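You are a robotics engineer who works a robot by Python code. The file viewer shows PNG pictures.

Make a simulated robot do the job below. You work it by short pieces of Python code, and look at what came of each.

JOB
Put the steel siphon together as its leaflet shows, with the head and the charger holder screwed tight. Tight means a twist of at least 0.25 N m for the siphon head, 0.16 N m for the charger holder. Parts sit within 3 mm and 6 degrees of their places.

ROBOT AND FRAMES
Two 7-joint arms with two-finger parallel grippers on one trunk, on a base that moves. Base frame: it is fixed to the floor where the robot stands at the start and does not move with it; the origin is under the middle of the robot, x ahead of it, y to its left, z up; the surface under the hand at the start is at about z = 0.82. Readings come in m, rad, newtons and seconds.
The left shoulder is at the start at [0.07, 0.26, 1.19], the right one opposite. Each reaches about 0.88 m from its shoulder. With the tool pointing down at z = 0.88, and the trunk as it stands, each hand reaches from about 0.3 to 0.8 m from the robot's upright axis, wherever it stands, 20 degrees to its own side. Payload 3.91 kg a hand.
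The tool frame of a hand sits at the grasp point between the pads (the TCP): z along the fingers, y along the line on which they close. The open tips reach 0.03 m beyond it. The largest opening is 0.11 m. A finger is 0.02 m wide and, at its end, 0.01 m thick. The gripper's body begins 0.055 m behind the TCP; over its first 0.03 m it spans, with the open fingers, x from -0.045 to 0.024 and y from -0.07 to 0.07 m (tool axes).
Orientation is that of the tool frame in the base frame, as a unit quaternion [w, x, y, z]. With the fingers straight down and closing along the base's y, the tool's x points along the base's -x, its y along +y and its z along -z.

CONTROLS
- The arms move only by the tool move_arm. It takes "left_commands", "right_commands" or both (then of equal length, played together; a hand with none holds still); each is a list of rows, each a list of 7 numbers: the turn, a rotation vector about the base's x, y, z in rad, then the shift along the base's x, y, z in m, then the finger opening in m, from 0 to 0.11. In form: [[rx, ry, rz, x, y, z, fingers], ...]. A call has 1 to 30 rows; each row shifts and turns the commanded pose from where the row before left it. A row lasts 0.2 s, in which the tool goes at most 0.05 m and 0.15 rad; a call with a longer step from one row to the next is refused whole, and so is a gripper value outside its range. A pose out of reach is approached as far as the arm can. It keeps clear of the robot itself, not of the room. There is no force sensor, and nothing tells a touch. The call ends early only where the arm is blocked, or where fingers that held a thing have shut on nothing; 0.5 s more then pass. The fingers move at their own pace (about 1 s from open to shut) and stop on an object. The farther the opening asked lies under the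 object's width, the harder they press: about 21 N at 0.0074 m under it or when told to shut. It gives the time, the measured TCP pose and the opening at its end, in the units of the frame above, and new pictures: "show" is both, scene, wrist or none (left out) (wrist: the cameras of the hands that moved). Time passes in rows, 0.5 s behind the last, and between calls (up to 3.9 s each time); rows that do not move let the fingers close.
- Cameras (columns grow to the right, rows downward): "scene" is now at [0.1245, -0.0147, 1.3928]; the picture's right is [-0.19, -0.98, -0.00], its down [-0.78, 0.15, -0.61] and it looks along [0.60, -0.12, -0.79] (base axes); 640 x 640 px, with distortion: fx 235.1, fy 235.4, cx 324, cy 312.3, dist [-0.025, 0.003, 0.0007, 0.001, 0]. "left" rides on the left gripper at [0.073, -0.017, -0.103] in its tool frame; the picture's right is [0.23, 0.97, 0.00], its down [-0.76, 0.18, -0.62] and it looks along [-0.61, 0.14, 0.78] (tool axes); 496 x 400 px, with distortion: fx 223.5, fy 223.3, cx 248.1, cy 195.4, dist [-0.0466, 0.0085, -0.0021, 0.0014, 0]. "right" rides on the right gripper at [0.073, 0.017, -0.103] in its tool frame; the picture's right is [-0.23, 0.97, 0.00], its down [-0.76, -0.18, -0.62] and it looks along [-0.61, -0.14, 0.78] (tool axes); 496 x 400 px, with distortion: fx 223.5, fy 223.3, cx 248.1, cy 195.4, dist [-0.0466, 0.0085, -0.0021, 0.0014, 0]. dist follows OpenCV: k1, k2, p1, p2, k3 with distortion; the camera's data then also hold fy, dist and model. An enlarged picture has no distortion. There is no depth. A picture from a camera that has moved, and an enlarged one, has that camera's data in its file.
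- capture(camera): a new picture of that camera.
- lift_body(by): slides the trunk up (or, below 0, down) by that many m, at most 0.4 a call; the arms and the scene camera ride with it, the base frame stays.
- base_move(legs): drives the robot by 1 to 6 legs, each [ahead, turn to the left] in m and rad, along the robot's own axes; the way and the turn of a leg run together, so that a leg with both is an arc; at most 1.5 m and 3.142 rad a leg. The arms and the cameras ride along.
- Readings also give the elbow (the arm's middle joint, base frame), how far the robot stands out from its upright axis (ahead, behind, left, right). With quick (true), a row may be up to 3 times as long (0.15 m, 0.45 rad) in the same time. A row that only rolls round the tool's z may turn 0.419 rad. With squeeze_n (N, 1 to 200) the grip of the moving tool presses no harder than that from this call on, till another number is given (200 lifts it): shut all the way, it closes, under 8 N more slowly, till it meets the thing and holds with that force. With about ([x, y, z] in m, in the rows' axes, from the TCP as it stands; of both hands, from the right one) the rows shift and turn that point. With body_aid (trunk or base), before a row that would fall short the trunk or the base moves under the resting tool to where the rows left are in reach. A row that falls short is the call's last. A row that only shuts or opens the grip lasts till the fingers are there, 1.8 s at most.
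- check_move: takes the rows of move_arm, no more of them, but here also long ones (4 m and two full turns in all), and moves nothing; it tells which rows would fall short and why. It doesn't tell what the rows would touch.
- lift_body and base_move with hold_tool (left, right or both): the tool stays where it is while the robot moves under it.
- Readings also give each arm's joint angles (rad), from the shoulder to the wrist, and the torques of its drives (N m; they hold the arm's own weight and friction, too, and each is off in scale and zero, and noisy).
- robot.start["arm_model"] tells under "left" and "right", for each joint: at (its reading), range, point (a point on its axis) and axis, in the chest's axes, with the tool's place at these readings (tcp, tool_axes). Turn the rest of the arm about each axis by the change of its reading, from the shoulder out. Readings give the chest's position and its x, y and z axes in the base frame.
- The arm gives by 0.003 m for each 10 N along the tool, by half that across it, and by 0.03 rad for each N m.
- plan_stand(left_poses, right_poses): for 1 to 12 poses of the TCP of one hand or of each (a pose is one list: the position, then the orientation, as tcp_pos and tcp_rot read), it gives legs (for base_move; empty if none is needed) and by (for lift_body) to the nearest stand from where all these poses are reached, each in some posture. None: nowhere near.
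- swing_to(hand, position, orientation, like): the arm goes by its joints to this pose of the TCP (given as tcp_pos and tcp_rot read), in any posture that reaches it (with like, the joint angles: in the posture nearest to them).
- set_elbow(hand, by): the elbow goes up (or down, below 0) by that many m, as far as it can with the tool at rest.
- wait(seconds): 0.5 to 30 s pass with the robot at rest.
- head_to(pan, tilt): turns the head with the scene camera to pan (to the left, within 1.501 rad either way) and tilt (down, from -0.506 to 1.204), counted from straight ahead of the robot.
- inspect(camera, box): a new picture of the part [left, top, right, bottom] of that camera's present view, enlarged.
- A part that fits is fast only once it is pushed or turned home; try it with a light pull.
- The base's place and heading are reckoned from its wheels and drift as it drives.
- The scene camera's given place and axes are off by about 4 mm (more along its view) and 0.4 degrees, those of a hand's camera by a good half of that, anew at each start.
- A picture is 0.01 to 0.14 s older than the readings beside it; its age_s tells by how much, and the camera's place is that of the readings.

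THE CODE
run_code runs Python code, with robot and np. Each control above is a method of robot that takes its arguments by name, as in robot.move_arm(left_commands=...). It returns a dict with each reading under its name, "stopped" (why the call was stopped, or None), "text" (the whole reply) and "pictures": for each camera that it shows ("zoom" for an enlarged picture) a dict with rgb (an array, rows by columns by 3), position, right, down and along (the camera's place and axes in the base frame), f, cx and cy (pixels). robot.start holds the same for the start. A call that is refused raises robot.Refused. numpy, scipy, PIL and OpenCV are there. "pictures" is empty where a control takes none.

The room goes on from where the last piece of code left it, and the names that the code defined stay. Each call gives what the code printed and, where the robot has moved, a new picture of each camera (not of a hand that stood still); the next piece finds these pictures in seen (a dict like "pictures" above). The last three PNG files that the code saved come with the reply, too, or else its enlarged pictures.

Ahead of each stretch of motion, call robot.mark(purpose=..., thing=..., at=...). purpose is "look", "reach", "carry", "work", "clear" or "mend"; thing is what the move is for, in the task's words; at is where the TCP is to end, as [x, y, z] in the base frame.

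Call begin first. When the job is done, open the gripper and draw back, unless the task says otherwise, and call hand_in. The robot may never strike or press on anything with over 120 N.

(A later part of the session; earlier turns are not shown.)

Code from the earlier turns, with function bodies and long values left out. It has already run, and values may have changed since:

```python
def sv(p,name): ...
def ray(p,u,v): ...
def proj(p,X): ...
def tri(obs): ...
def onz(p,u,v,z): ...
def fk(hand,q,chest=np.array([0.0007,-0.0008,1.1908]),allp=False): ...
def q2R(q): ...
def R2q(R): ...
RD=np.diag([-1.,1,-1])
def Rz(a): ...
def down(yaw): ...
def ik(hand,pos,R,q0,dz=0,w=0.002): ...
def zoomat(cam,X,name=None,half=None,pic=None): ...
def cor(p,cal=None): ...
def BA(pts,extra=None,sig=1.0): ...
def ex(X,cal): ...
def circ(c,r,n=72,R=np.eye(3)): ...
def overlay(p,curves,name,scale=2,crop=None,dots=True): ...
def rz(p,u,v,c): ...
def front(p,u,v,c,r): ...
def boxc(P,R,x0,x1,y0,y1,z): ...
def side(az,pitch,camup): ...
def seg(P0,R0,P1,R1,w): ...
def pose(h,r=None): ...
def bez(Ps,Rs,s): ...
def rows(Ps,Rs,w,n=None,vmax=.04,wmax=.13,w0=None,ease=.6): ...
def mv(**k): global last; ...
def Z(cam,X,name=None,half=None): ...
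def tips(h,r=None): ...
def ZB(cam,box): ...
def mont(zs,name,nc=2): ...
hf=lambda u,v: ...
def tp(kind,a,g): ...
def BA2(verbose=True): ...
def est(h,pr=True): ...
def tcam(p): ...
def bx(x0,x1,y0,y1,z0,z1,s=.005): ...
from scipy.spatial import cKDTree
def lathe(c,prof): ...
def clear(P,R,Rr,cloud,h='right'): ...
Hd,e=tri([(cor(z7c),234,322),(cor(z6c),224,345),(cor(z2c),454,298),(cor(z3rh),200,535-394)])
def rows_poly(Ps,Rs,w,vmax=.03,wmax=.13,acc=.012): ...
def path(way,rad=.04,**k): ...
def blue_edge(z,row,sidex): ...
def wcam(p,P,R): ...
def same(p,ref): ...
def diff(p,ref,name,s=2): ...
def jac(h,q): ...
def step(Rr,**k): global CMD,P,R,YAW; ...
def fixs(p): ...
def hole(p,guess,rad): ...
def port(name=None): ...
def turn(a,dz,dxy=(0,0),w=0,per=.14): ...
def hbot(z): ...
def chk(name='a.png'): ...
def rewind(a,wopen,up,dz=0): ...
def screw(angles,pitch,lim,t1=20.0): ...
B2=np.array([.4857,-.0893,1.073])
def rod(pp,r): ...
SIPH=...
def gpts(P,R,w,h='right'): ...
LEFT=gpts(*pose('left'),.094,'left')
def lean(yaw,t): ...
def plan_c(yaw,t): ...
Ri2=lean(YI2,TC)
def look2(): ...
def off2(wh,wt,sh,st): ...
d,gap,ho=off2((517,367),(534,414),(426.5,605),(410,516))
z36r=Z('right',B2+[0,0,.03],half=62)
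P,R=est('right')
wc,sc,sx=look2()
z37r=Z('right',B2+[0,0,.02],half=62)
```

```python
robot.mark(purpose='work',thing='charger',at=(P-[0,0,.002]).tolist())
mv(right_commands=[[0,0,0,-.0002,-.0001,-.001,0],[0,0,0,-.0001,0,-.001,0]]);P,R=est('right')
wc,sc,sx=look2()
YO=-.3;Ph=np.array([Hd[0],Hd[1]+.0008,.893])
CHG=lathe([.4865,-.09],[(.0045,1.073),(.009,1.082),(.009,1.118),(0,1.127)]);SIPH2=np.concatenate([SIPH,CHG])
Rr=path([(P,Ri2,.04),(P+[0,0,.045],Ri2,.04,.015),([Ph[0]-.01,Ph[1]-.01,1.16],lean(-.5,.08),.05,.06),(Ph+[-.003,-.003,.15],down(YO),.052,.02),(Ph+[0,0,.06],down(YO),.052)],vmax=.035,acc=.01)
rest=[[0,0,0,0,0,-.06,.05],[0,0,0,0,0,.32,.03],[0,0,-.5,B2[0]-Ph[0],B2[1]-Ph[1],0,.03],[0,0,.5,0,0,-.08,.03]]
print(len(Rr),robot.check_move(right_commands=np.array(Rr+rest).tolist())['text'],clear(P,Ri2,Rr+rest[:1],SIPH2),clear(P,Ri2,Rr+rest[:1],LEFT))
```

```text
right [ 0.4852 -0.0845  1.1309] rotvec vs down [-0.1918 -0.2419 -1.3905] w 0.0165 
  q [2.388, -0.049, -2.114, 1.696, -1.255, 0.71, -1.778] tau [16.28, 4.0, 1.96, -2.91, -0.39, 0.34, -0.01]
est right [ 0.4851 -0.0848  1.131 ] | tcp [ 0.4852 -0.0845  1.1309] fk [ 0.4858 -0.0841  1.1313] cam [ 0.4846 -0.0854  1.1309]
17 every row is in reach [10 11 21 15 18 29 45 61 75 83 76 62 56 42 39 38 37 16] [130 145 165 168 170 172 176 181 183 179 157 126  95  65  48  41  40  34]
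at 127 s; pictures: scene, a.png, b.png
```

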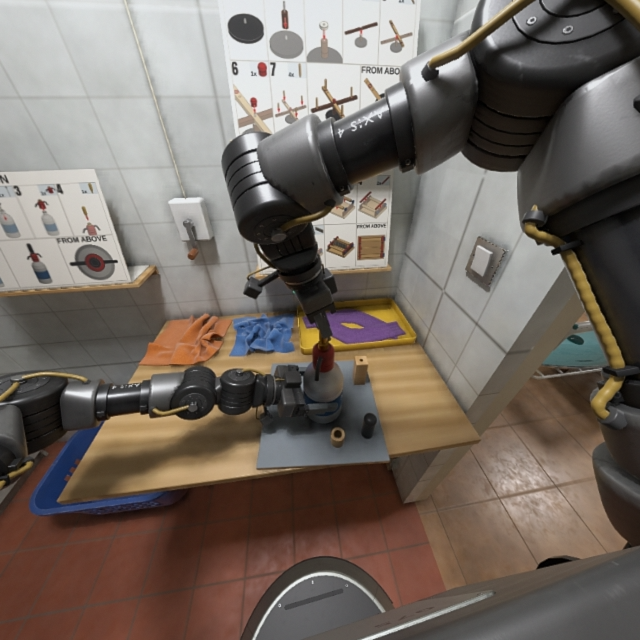

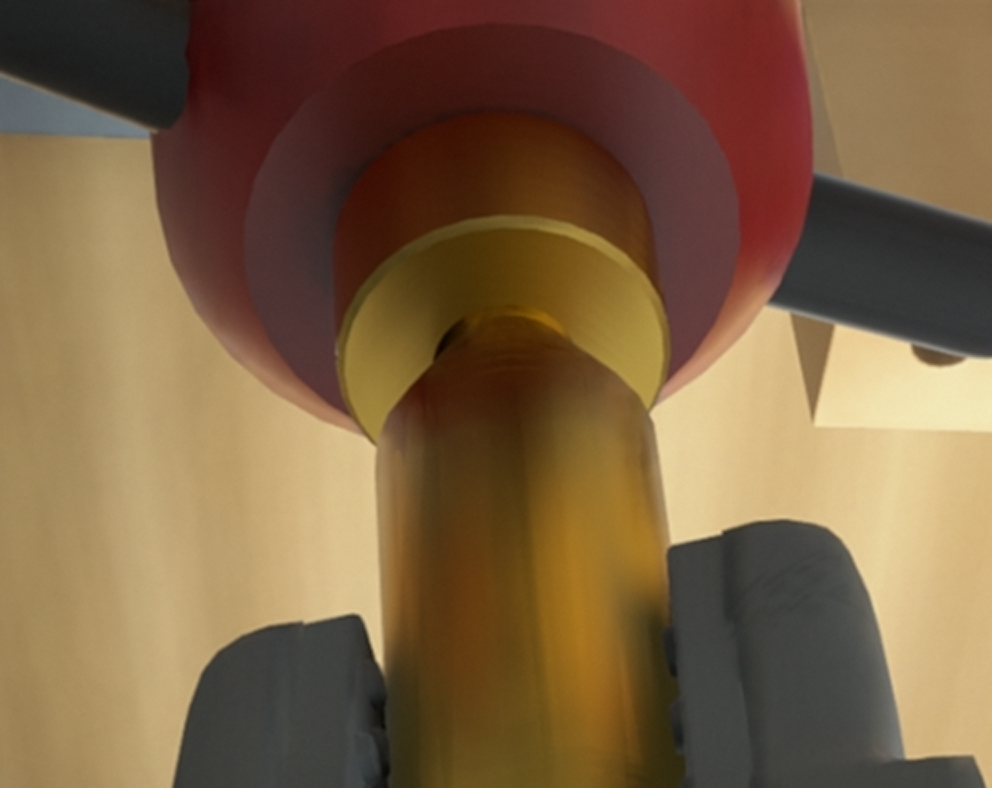

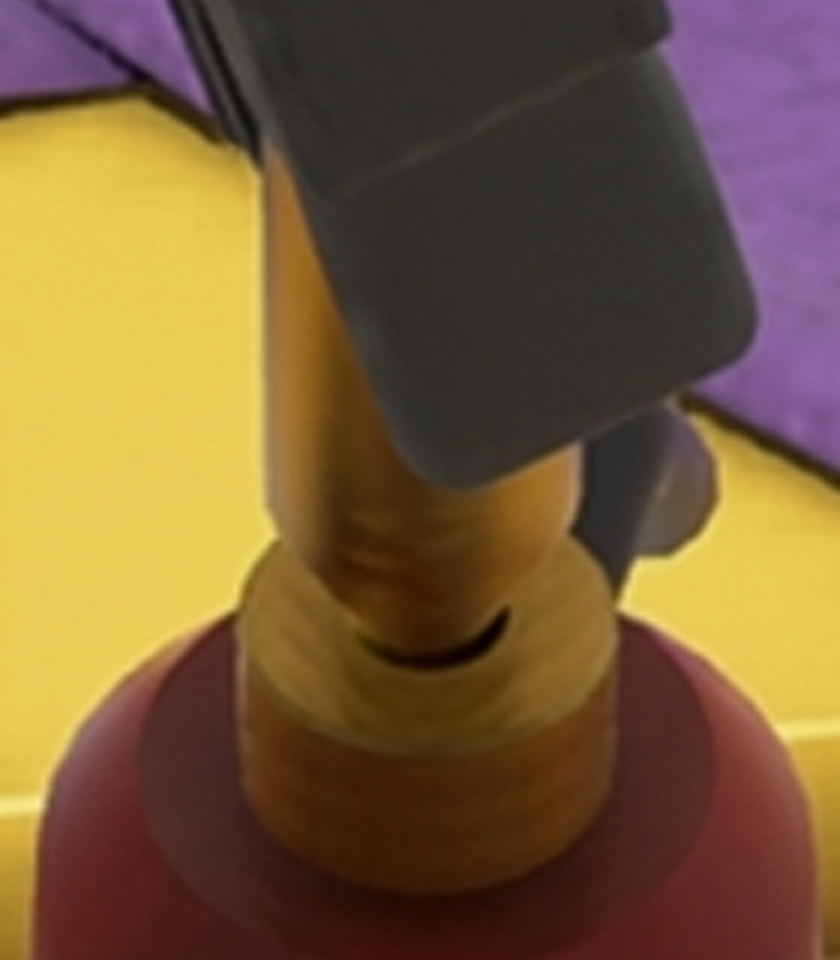

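```python
robot.mark(purpose='clear',thing='charger',at=P.tolist())
mv(right_commands=[[0,0,0,0,0,.0012,0],[0,0,0,0,0,0,.04]]);z38r=Z('right',B2+[0,0,.025],'c.png',half=62)
robot.mark(purpose='reach',thing='charger holder',at=Ph.tolist())
mv(right_commands=Rr);P,R=est('right');Pl,Rl=est('left');print(Ph)
z39r=Z('right',Hd,half=80);z39s=Z('scene',B2,'b.png');z39l=Z('left',Hd,half=70)
overlay(wcam(z39r,P,R),[circ([Hd[0],Hd[1],z],.0147,36) for z in (.83,.897)],'a.png')
```

```text
right [ 0.4859 -0.0848  1.1284] rotvec vs down [-0.1939 -0.231  -1.3881] w 0.0395 
  q [2.384, -0.049, -2.117, 1.689, -1.253, 0.716, -1.787] tau [18.64, 3.92, 2.34, -4.55, -0.48, 0.19, -0.05]
right [ 0.3958 -0.1806  0.9514] rotvec vs down [ 0.002  0.    -0.303] w 0.0517 
  q [2.086, 0.375, -2.211, 2.316, -0.941, 0.082, -2.599] tau [19.32, -1.63, 3.99, -0.2, 0.05, 0.12, 0.03]
est right [ 0.3954 -0.181   0.9519] | tcp [ 0.3958 -0.1806  0.9514] fk [ 0.3964 -0.1812  0.9526] cam [ 0.3944 -0.1812  0.9519]
est left [ 0.4859 -0.0771  0.9193] | tcp [ 0.4859 -0.0764  0.9199] fk [ 0.4858 -0.0772  0.9198] cam [ 0.486  -0.0777  0.9186]
[ 0.3972 -0.1809  0.893 ]
at 131 s; pictures: scene, right, c.png, b.png, a.png
```

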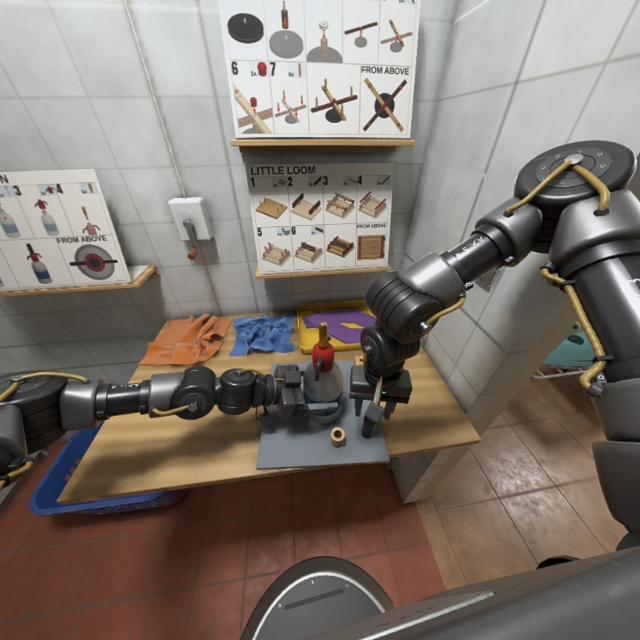

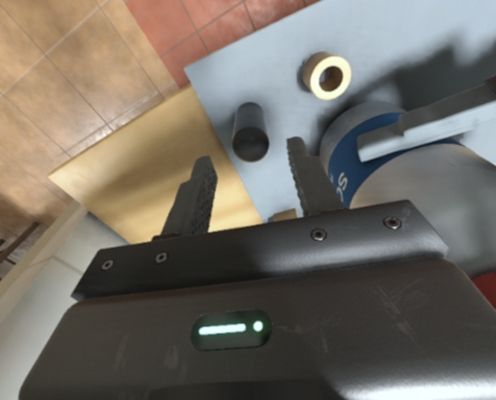

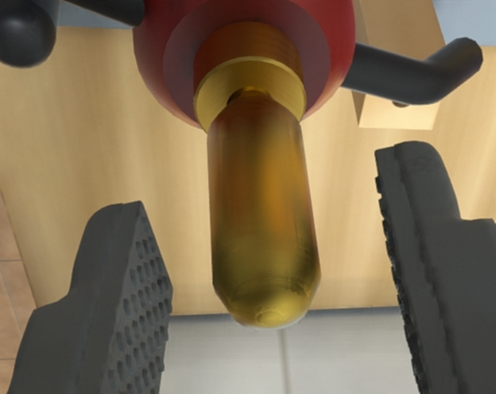

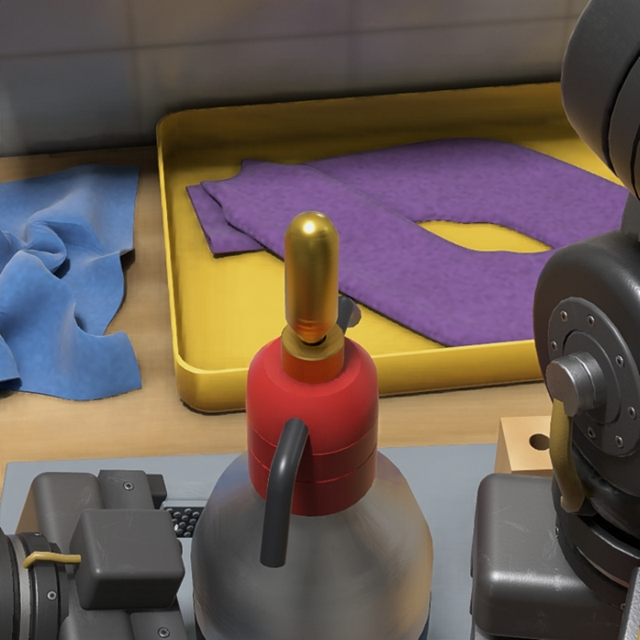

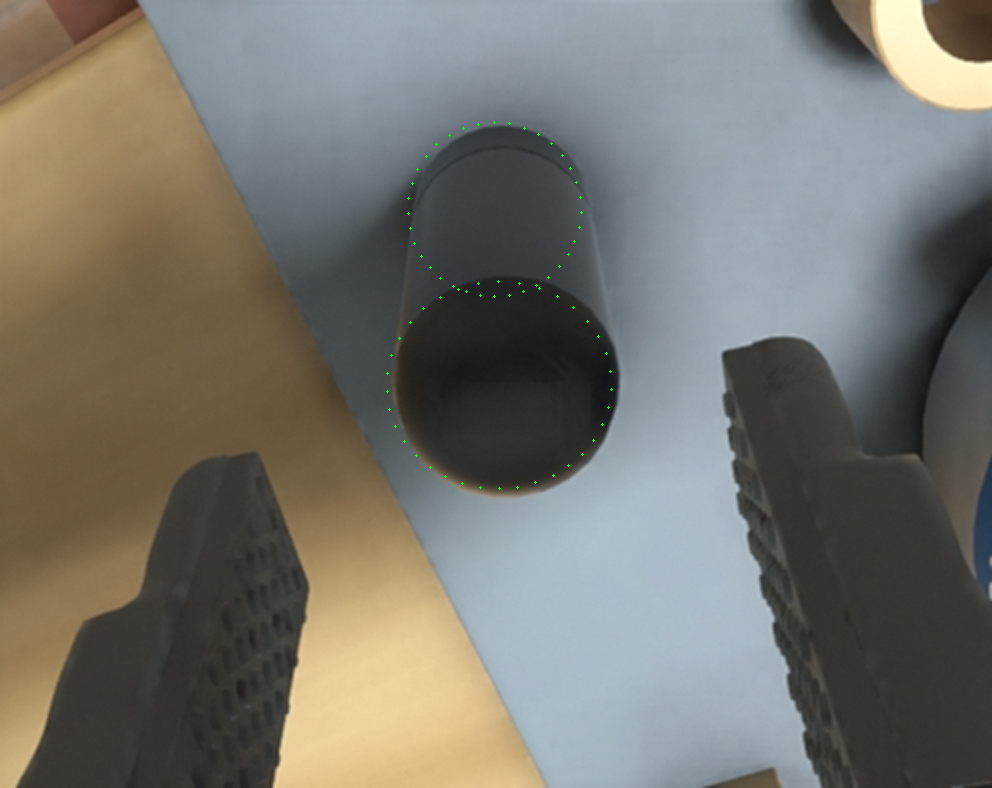

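```python
Ph=np.array([Hd[0]+.0006,Hd[1]+.0008,.889])
mv(right_commands=rows([P,Ph],[RD]*2,.046,n=7));P,R=est('right');print(Ph)
z40r=Z('right',Hd-[0,0,.015],half=80);z40l=Z('left',Hd-[0,0,.015],half=90)
overlay(tcam(z40r),[circ([0,0,P[2]-z],.0147,36) for z in (.83,.896)],'a.png')
overlay(wcam(z40l,Pl,Rl),[circ([P[0],P[1],z],.0147,36) for z in (.83,.85,.896)]+tips('right'),'b.png')
```

```text
right [ 0.4005 -0.1821  0.89  ] rotvec vs down [ 0.002 -0.002 -0.303] w 0.0458 
  q [1.895, 0.374, -2.21, 2.248, -0.981, -0.066, -2.655] tau [20.29, -0.83, 4.14, 0.85, 0.02, 0.2, 0.0]
est right [ 0.4001 -0.1824  0.8907] | tcp [ 0.4005 -0.1821  0.89  ] fk [ 0.4007 -0.1813  0.8909] cam [ 0.3994 -0.1833  0.8914]
[ 0.3978 -0.1809  0.889 ]
at 133 s; pictures: scene, right, a.png, b.png
```

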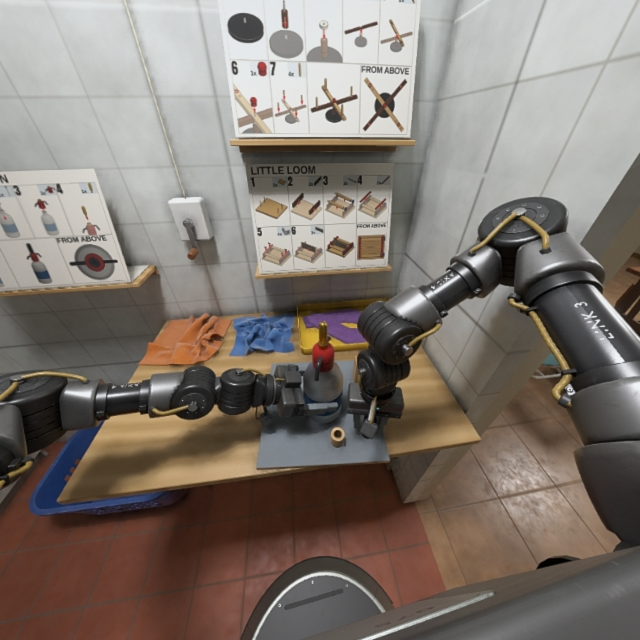

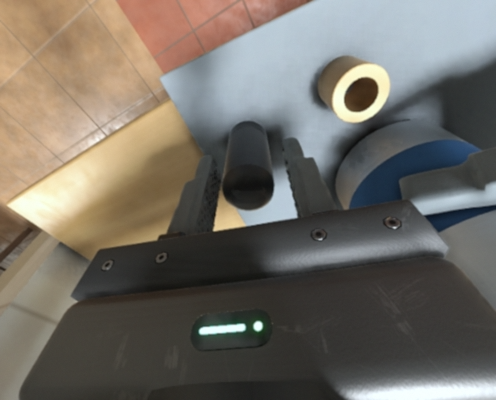

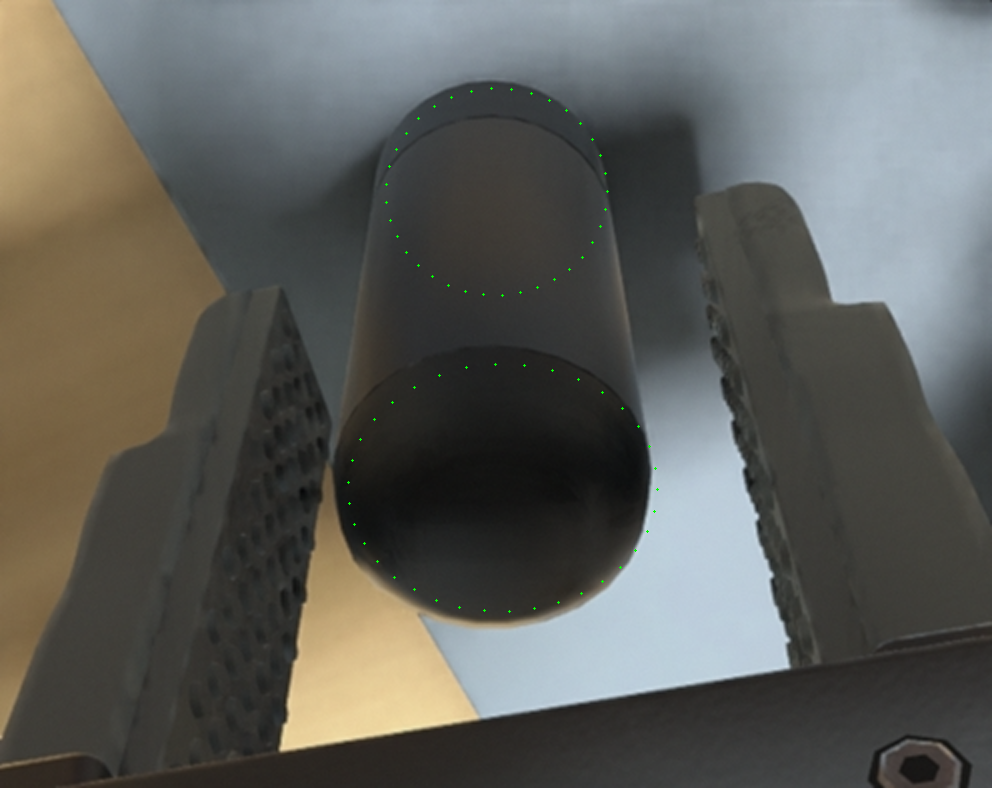

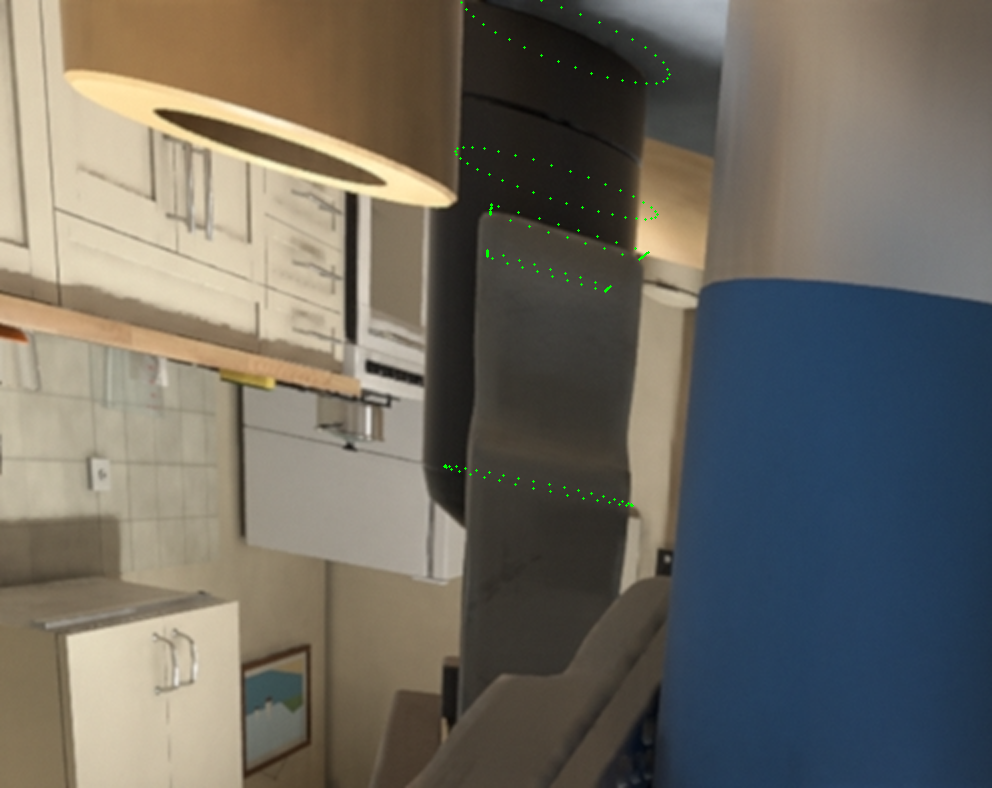

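```python
mv(right_commands=[[0,0,0,-.0016,0,0,.038],[0,0,0,0,0,0,0]],squeeze_n=200);P,R=est('right');PHo=P.copy()
z41r=Z('right',Hd-[0,0,.015],half=80);z41l=Z('left',Hd-[0,0,.015],half=90)
overlay(tcam(z41r),[circ([0,0,P[2]-z],.0147,36) for z in (.83,.896)],'a.png')
overlay(wcam(z41l,Pl,Rl),[circ([P[0],P[1],z],.0147,36) for z in (.83,.85,.896)]+tips('right'),'b.png')
```

```text
right [ 0.398  -0.1818  0.8905] rotvec vs down [ 0.002 -0.002 -0.303] w 0.0289 
  q [1.895, 0.372, -2.208, 2.258, -0.983, -0.072, -2.642] tau [19.68, -0.78, 4.14, 0.53, 0.05, 0.22, -0.06]
est right [ 0.3979 -0.1817  0.8903] | tcp [ 0.398  -0.1818  0.8905] fk [ 0.3981 -0.1808  0.8912] cam [ 0.3977 -0.182   0.8896]
at 134 s; pictures: scene, right, a.png, b.png
```

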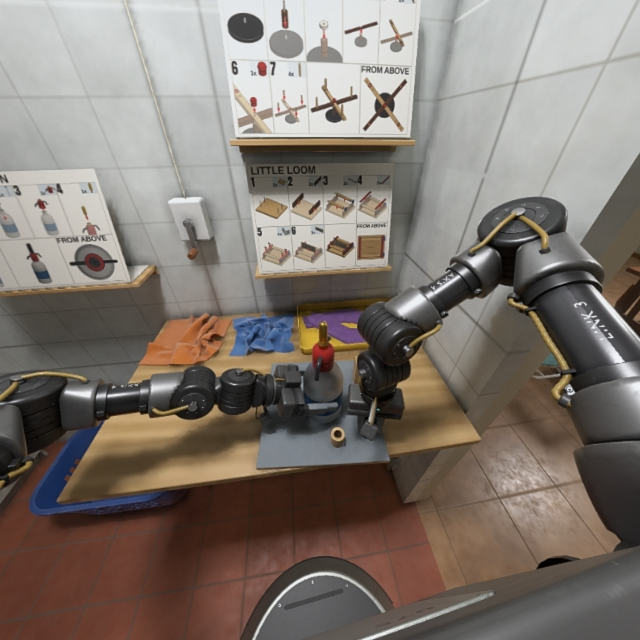

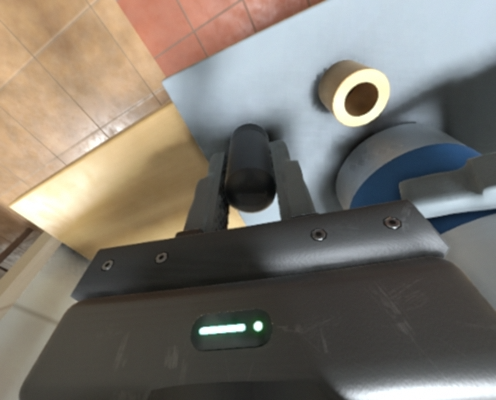

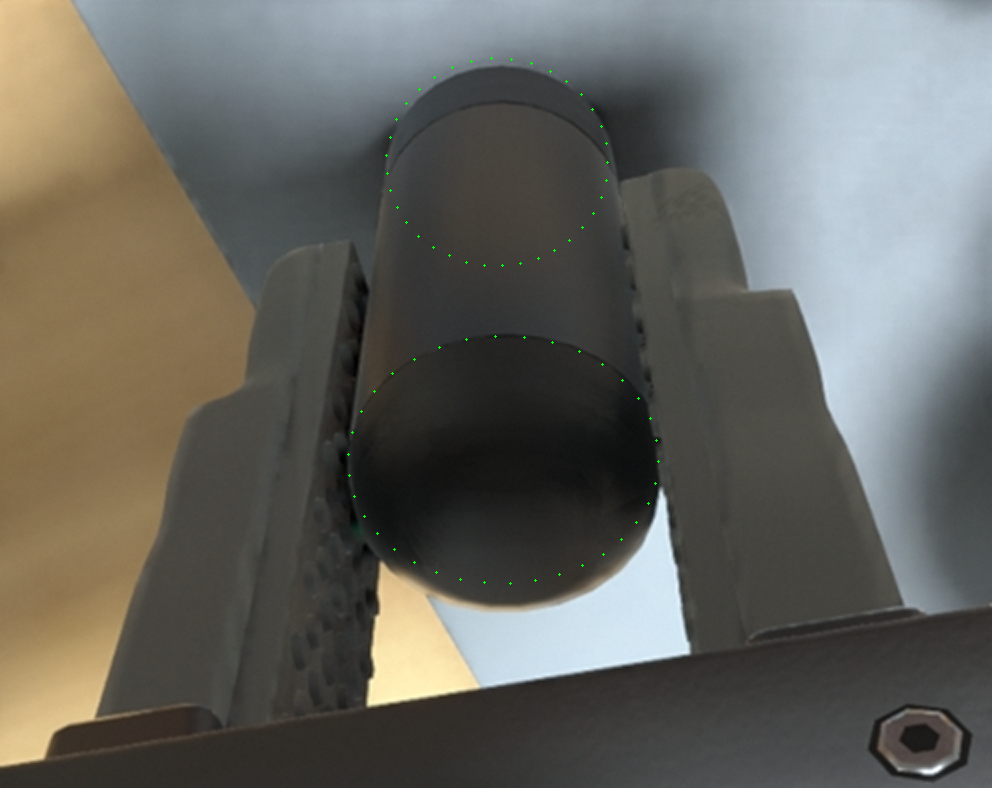

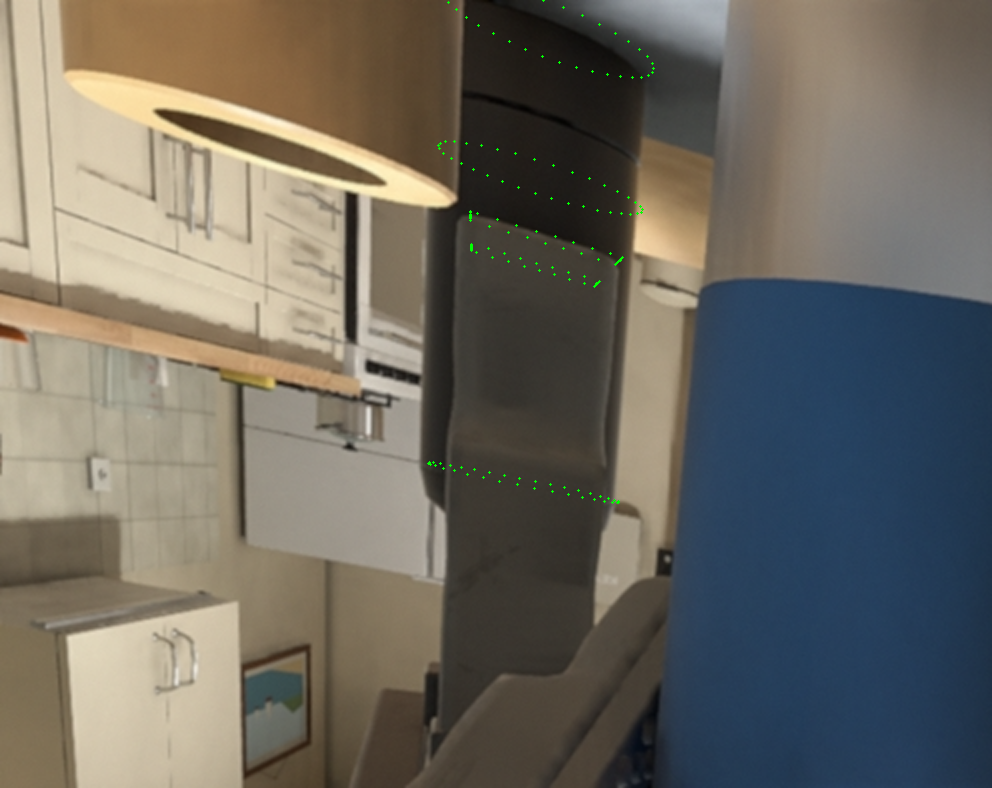

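```python
PT=np.array([.4864,-.0899,1.0726]);YP=-.55
tg=np.array([PT[0],PT[1],1.197])
Rr=path([(P,down(YO),0),([P[0]-.003,P[1]-.003,1.215],down(YO-.1),0,.07),([tg[0],tg[1],1.215],down(YP),0,.02),(tg,down(YP),0)],vmax=.038,acc=.009)
c=robot.check_move(right_commands=np.array(Rr+[[0,0,0,0,0,-.075,0]]).tolist());c1=clear(P,down(YO),[r[:6]+[.029] for r in Rr],SIPH2);print(len(Rr),c['text'],c1)
tS2=cKDTree(SIPH2);hp=lathe([0,0],[(.0148,-.06),(.0148,0)]);c2=[int(1000*tS2.query(hp+p)[0].min()) for p in P+np.cumsum(np.array(Rr)[:,3:6],0)];print(c2)
if 'every row' in c['text'] and c1.min()>10 and min(c2)>8:
    robot.mark(purpose='carry',thing='charger holder',at=[PT[0],PT[1],1.128])
    mv(right_commands=Rr);P,R=est('right')
    z42r=Z('right',PT+[0,0,.04],half=62);z42s=Z('scene',PT+[0,0,.03])
    cur=[circ(PT,.0103,36),circ(PT-[0,0,.01],.0163,36),circ(PT+[0,0,.045],.009,24),circ(P+R@[0,0,.0595],.0147,36)]
    overlay(wcam(z42r,P,R),cur,'a.png');overlay(z42s,cur,'b.png',scale=3,crop=(170,100,470,480))
```

```text
16 every row is in reach [16 17 24 41 41 57 58 75 93 95 88 68 58 56 47 43]
[64, 64, 64, 65, 65, 68, 81, 91, 97, 100, 80, 53, 32, 26, 21, 17]
right [ 0.4857 -0.0886  1.197 ] rotvec vs down [-0.002  0.    -0.555] w 0.0289 
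  q [2.447, 0.145, -2.033, 1.656, -1.192, 0.836, -2.691] tau [18.35, 2.43, 3.68, -4.47, 0.12, 0.12, 0.03]
est right [ 0.4857 -0.0881  1.1966] | tcp [ 0.4857 -0.0886  1.197 ] fk [ 0.4867 -0.0878  1.1965] cam [ 0.4852 -0.0878  1.1962]
at 138 s; pictures: scene, right, a.png, b.png
```

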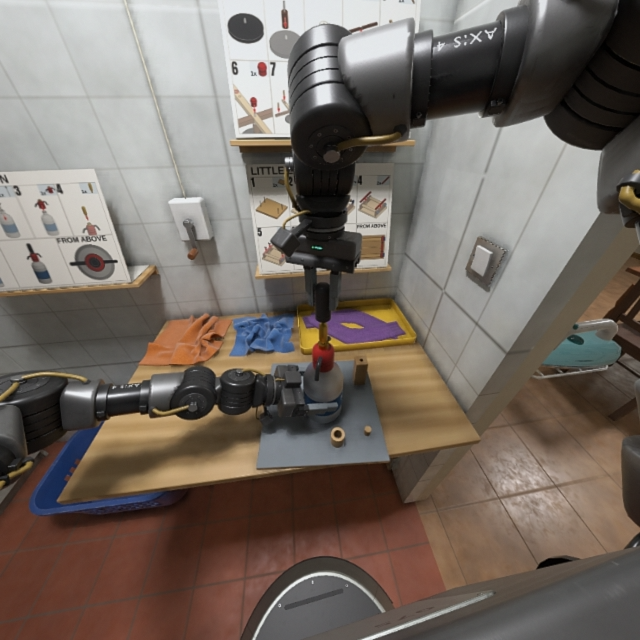

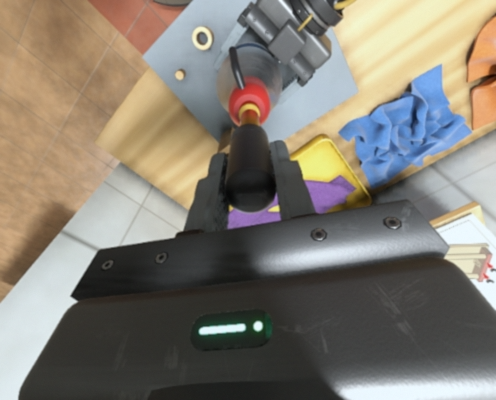

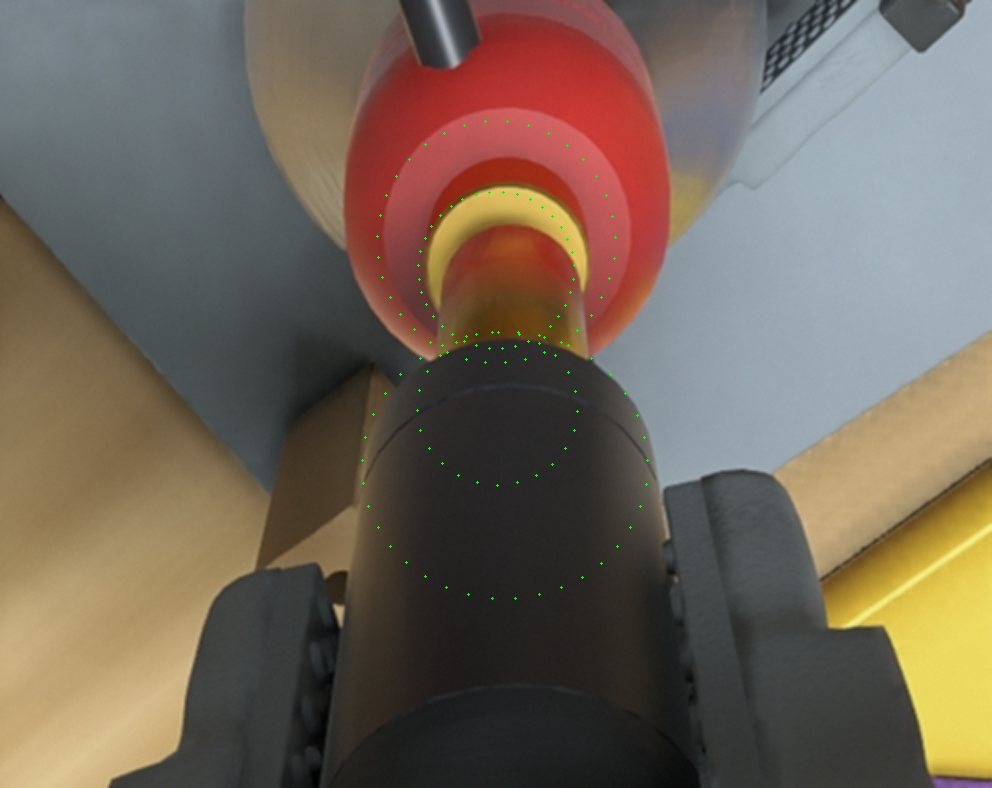

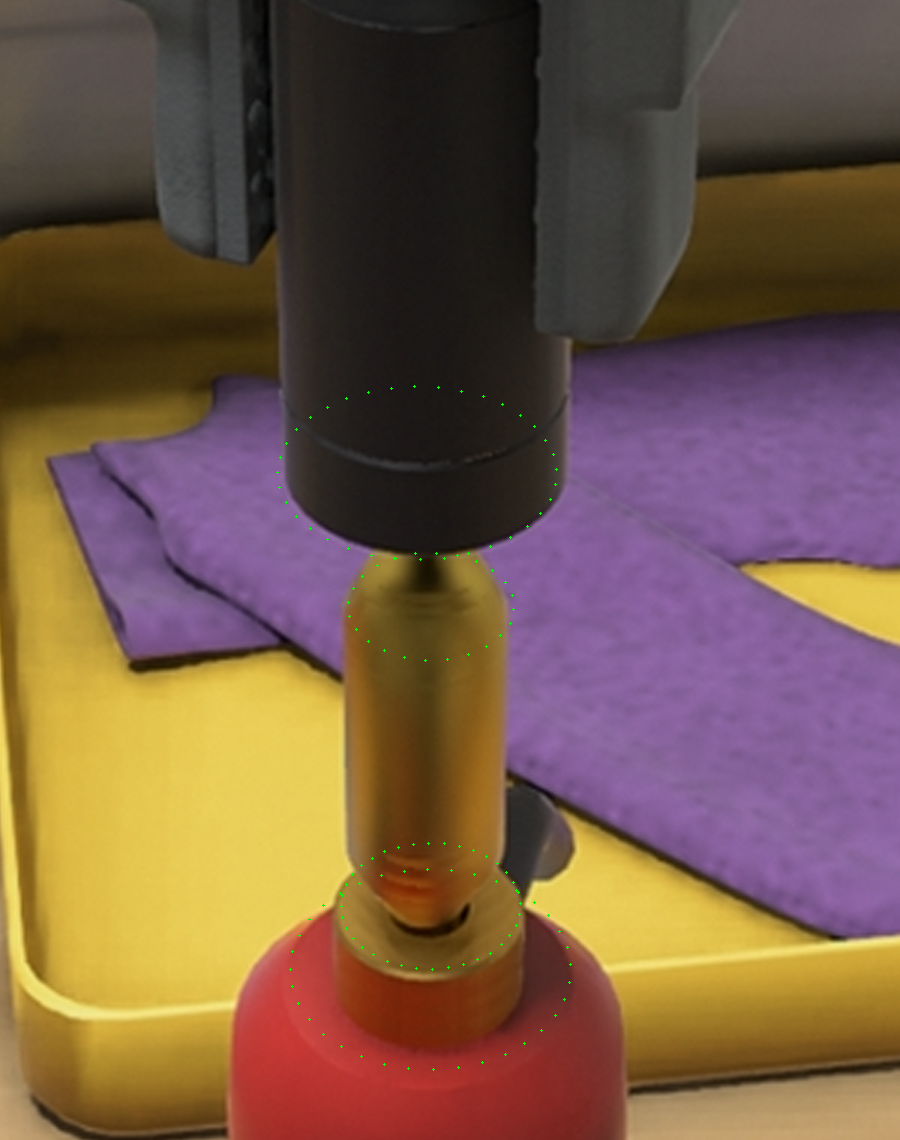

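```python
CMD=P.copy();YAW=YP
step(rows([[0,0,0],[0,-.0002,-.0605]],[RD]*2,0,n=9))
def look3():
    zr=Z('right',PT+[0,0,.005],half=50);zs_=Z('scene',PT)
    cur=[circ(PT,.0103,36),circ(PT-[0,0,.01],.0163,36),circ(P+R@[0,0,.0595],.0147,36)]
    overlay(zr,[],'a.png');u,v=proj(cor(zs_),PT)[0];box=(int(u)-80,int(v)-100,int(u)+80,int(v)+70);overlay(zs_,[],'b.png',scale=6,crop=box)
    return wcam(zr,P,R),zs_,lambda x,y:(box[0]+(x+.5)/6-.5,box[1]+(y+.5)/6-.5)
wc,sc,sx=look3()
```

```text
right [ 0.4849 -0.0892  1.1366] rotvec vs down [-0.002  0.    -0.555] w 0.0289 
  q [2.339, 0.178, -2.014, 1.77, -1.136, 0.682, -2.587] tau [19.52, 1.85, 4.23, -4.04, 0.07, 0.25, 0.0]
  cmd [ 0.4857 -0.0883  1.1361] yaw -0.550 err mm [-0.6616 -1.3489  0.7915] rot err [-0.0019  0.0005 -0.005 ] 
  left tau [19.91, -0.86, 6.76, 0.89, 0.92, 0.28, 0.39] [0.4859, -0.0764, 0.9198]
at 140 s; pictures: scene, right, a.png, b.png
```

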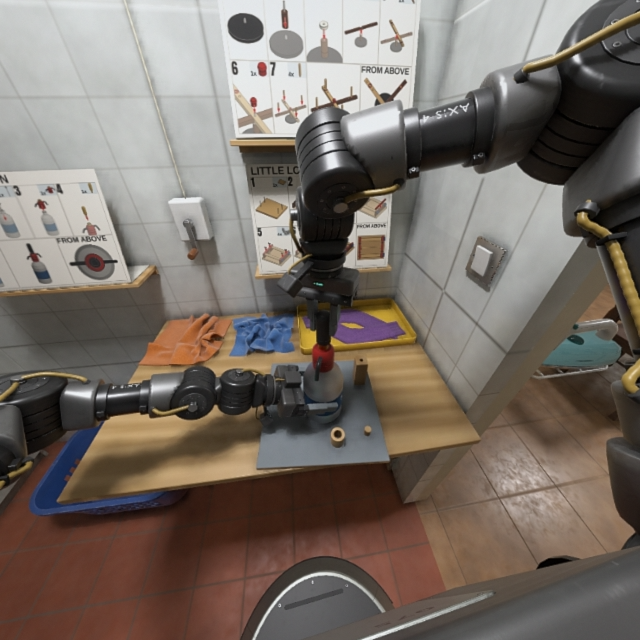

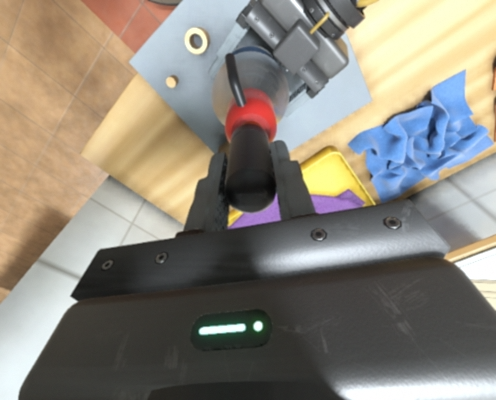

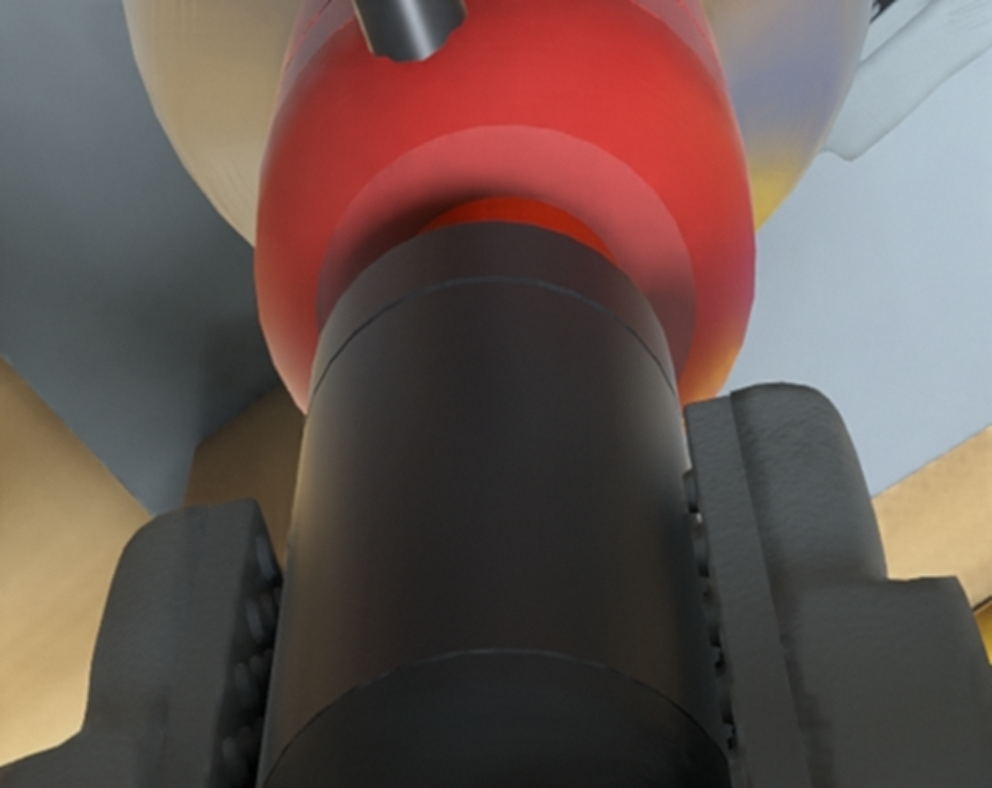

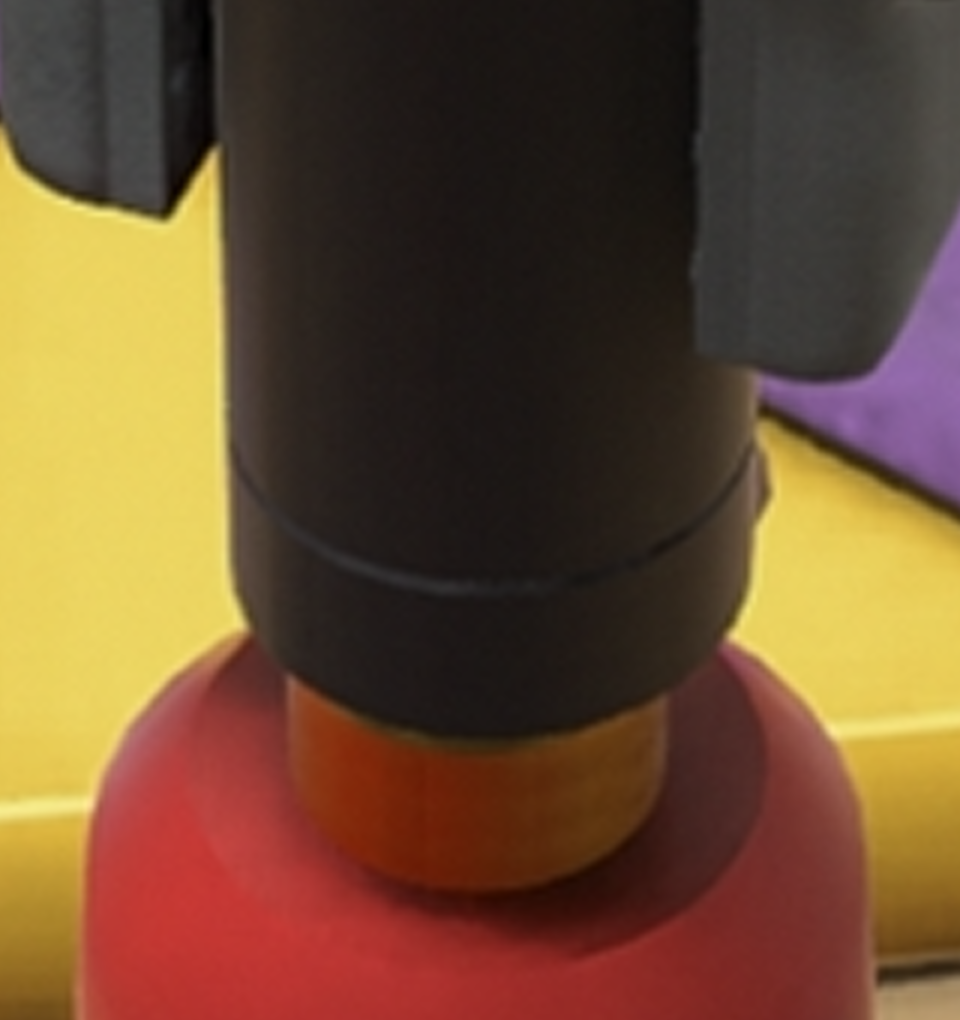

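```python
step([[0,0,0,.0006,.0006,-.001,0],[0,0,0,0,0,-.002,0],[0,0,0,0,0,-.002,0],[0,0,0,0,0,-.002,0],[0,0,0,0,0,-.001,0]])
wc,sc,sx=look3()
```

```text
right [ 0.4865 -0.0891  1.1279] rotvec vs down [-0.002  0.002 -0.555] w 0.0289 
  q [2.321, 0.176, -2.018, 1.775, -1.129, 0.665, -2.58] tau [19.57, 1.08, 3.94, -4.34, 0.06, 0.1, -0.03]
  cmd [ 0.4863 -0.0877  1.1281] yaw -0.550 err mm [ 0.168  -1.5227  0.0424] rot err [-0.0014  0.0025 -0.005 ] 
  left tau [20.05, -1.34, 6.67, 1.0, 0.82, 0.01, 0.43] [0.4859, -0.0764, 0.9198]
at 141 s; pictures: scene, right, a.png, b.png
```

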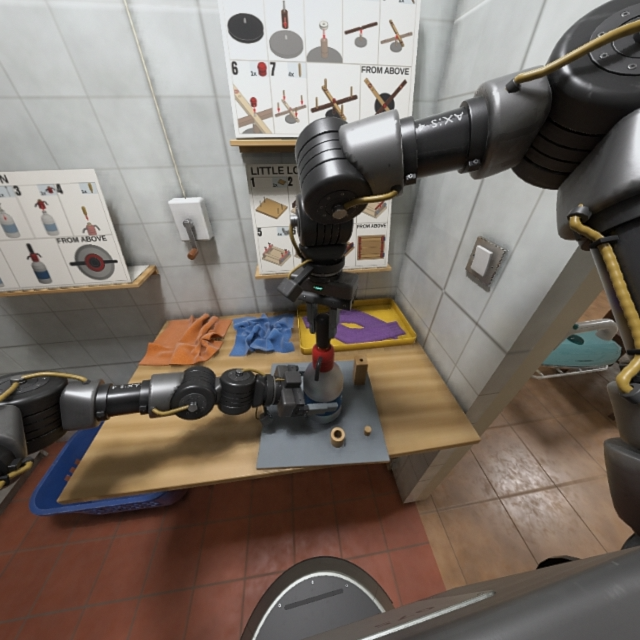

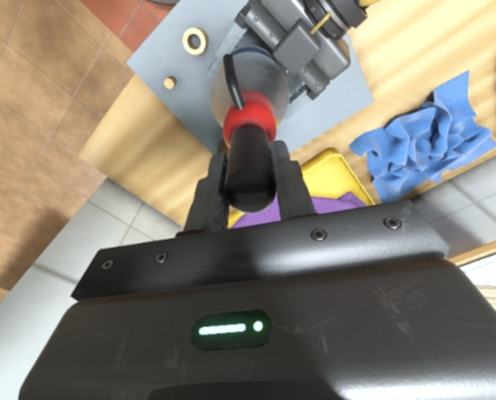

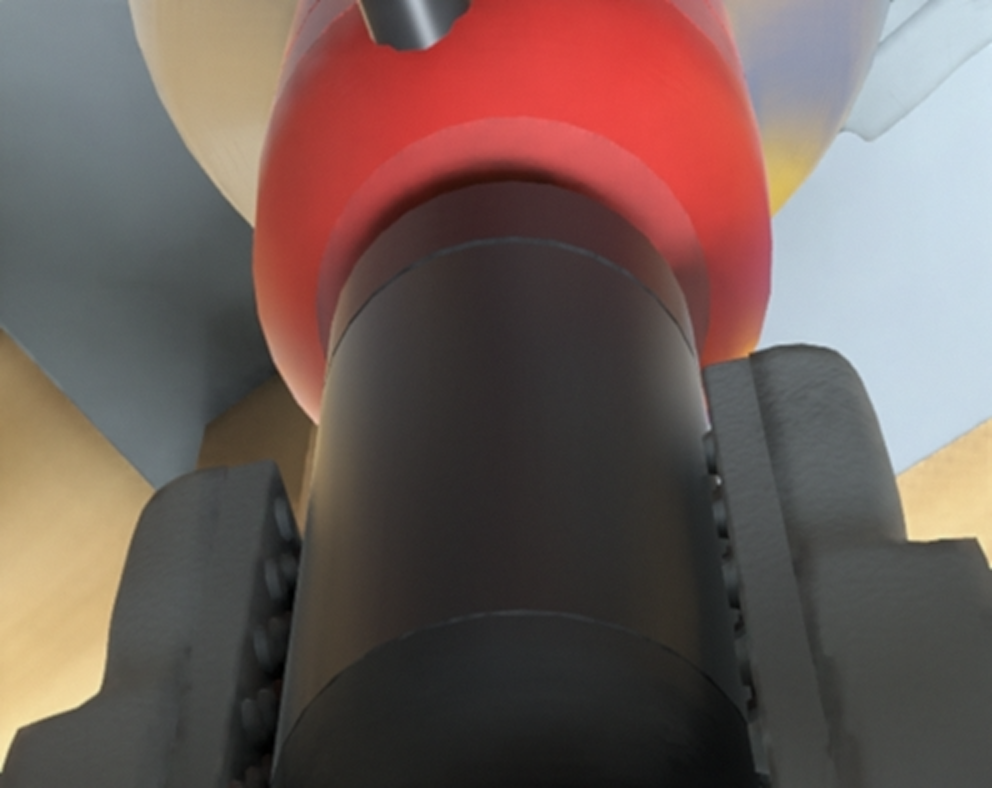

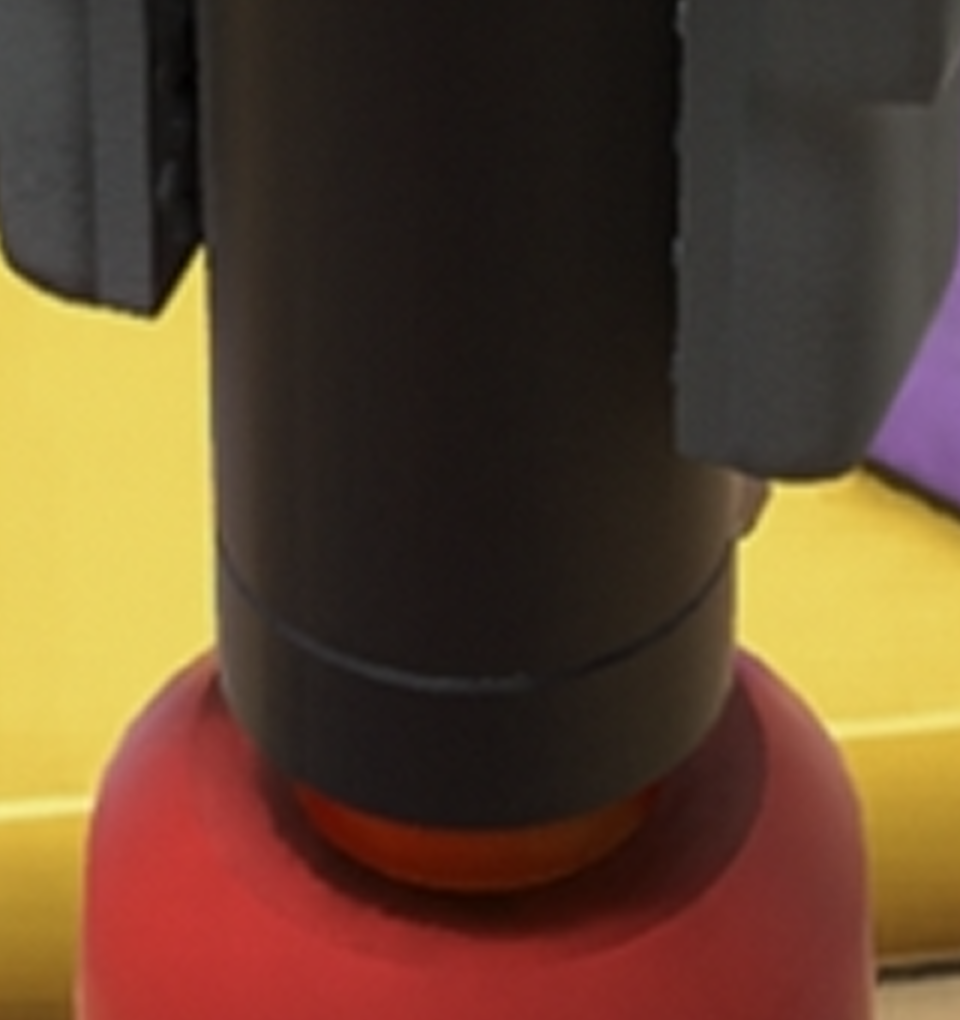

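```python
step([[0,0,0,0,0,-.0015,0],[0,0,0,0,0,-.0015,0]])
wc,sc,sx=look3()
```

```text
right [ 0.4891 -0.0901  1.1245] rotvec vs down [-0.0041  0.002  -0.555 ] w 0.0289 
  q [2.316, 0.176, -2.019, 1.775, -1.127, 0.66, -2.58] tau [19.61, 1.12, 3.91, -4.47, 0.1, 0.09, -0.05]
  cmd [ 0.4863 -0.0877  1.1251] yaw -0.550 err mm [ 0.8108 -1.9743 -0.145 ] rot err [-0.0033  0.003  -0.005 ] 
  left tau [19.42, -0.62, 6.88, 1.39, 1.11, 0.08, 0.32] [0.486, -0.0764, 0.9198]
at 142 s; pictures: scene, a.png, b.png
```

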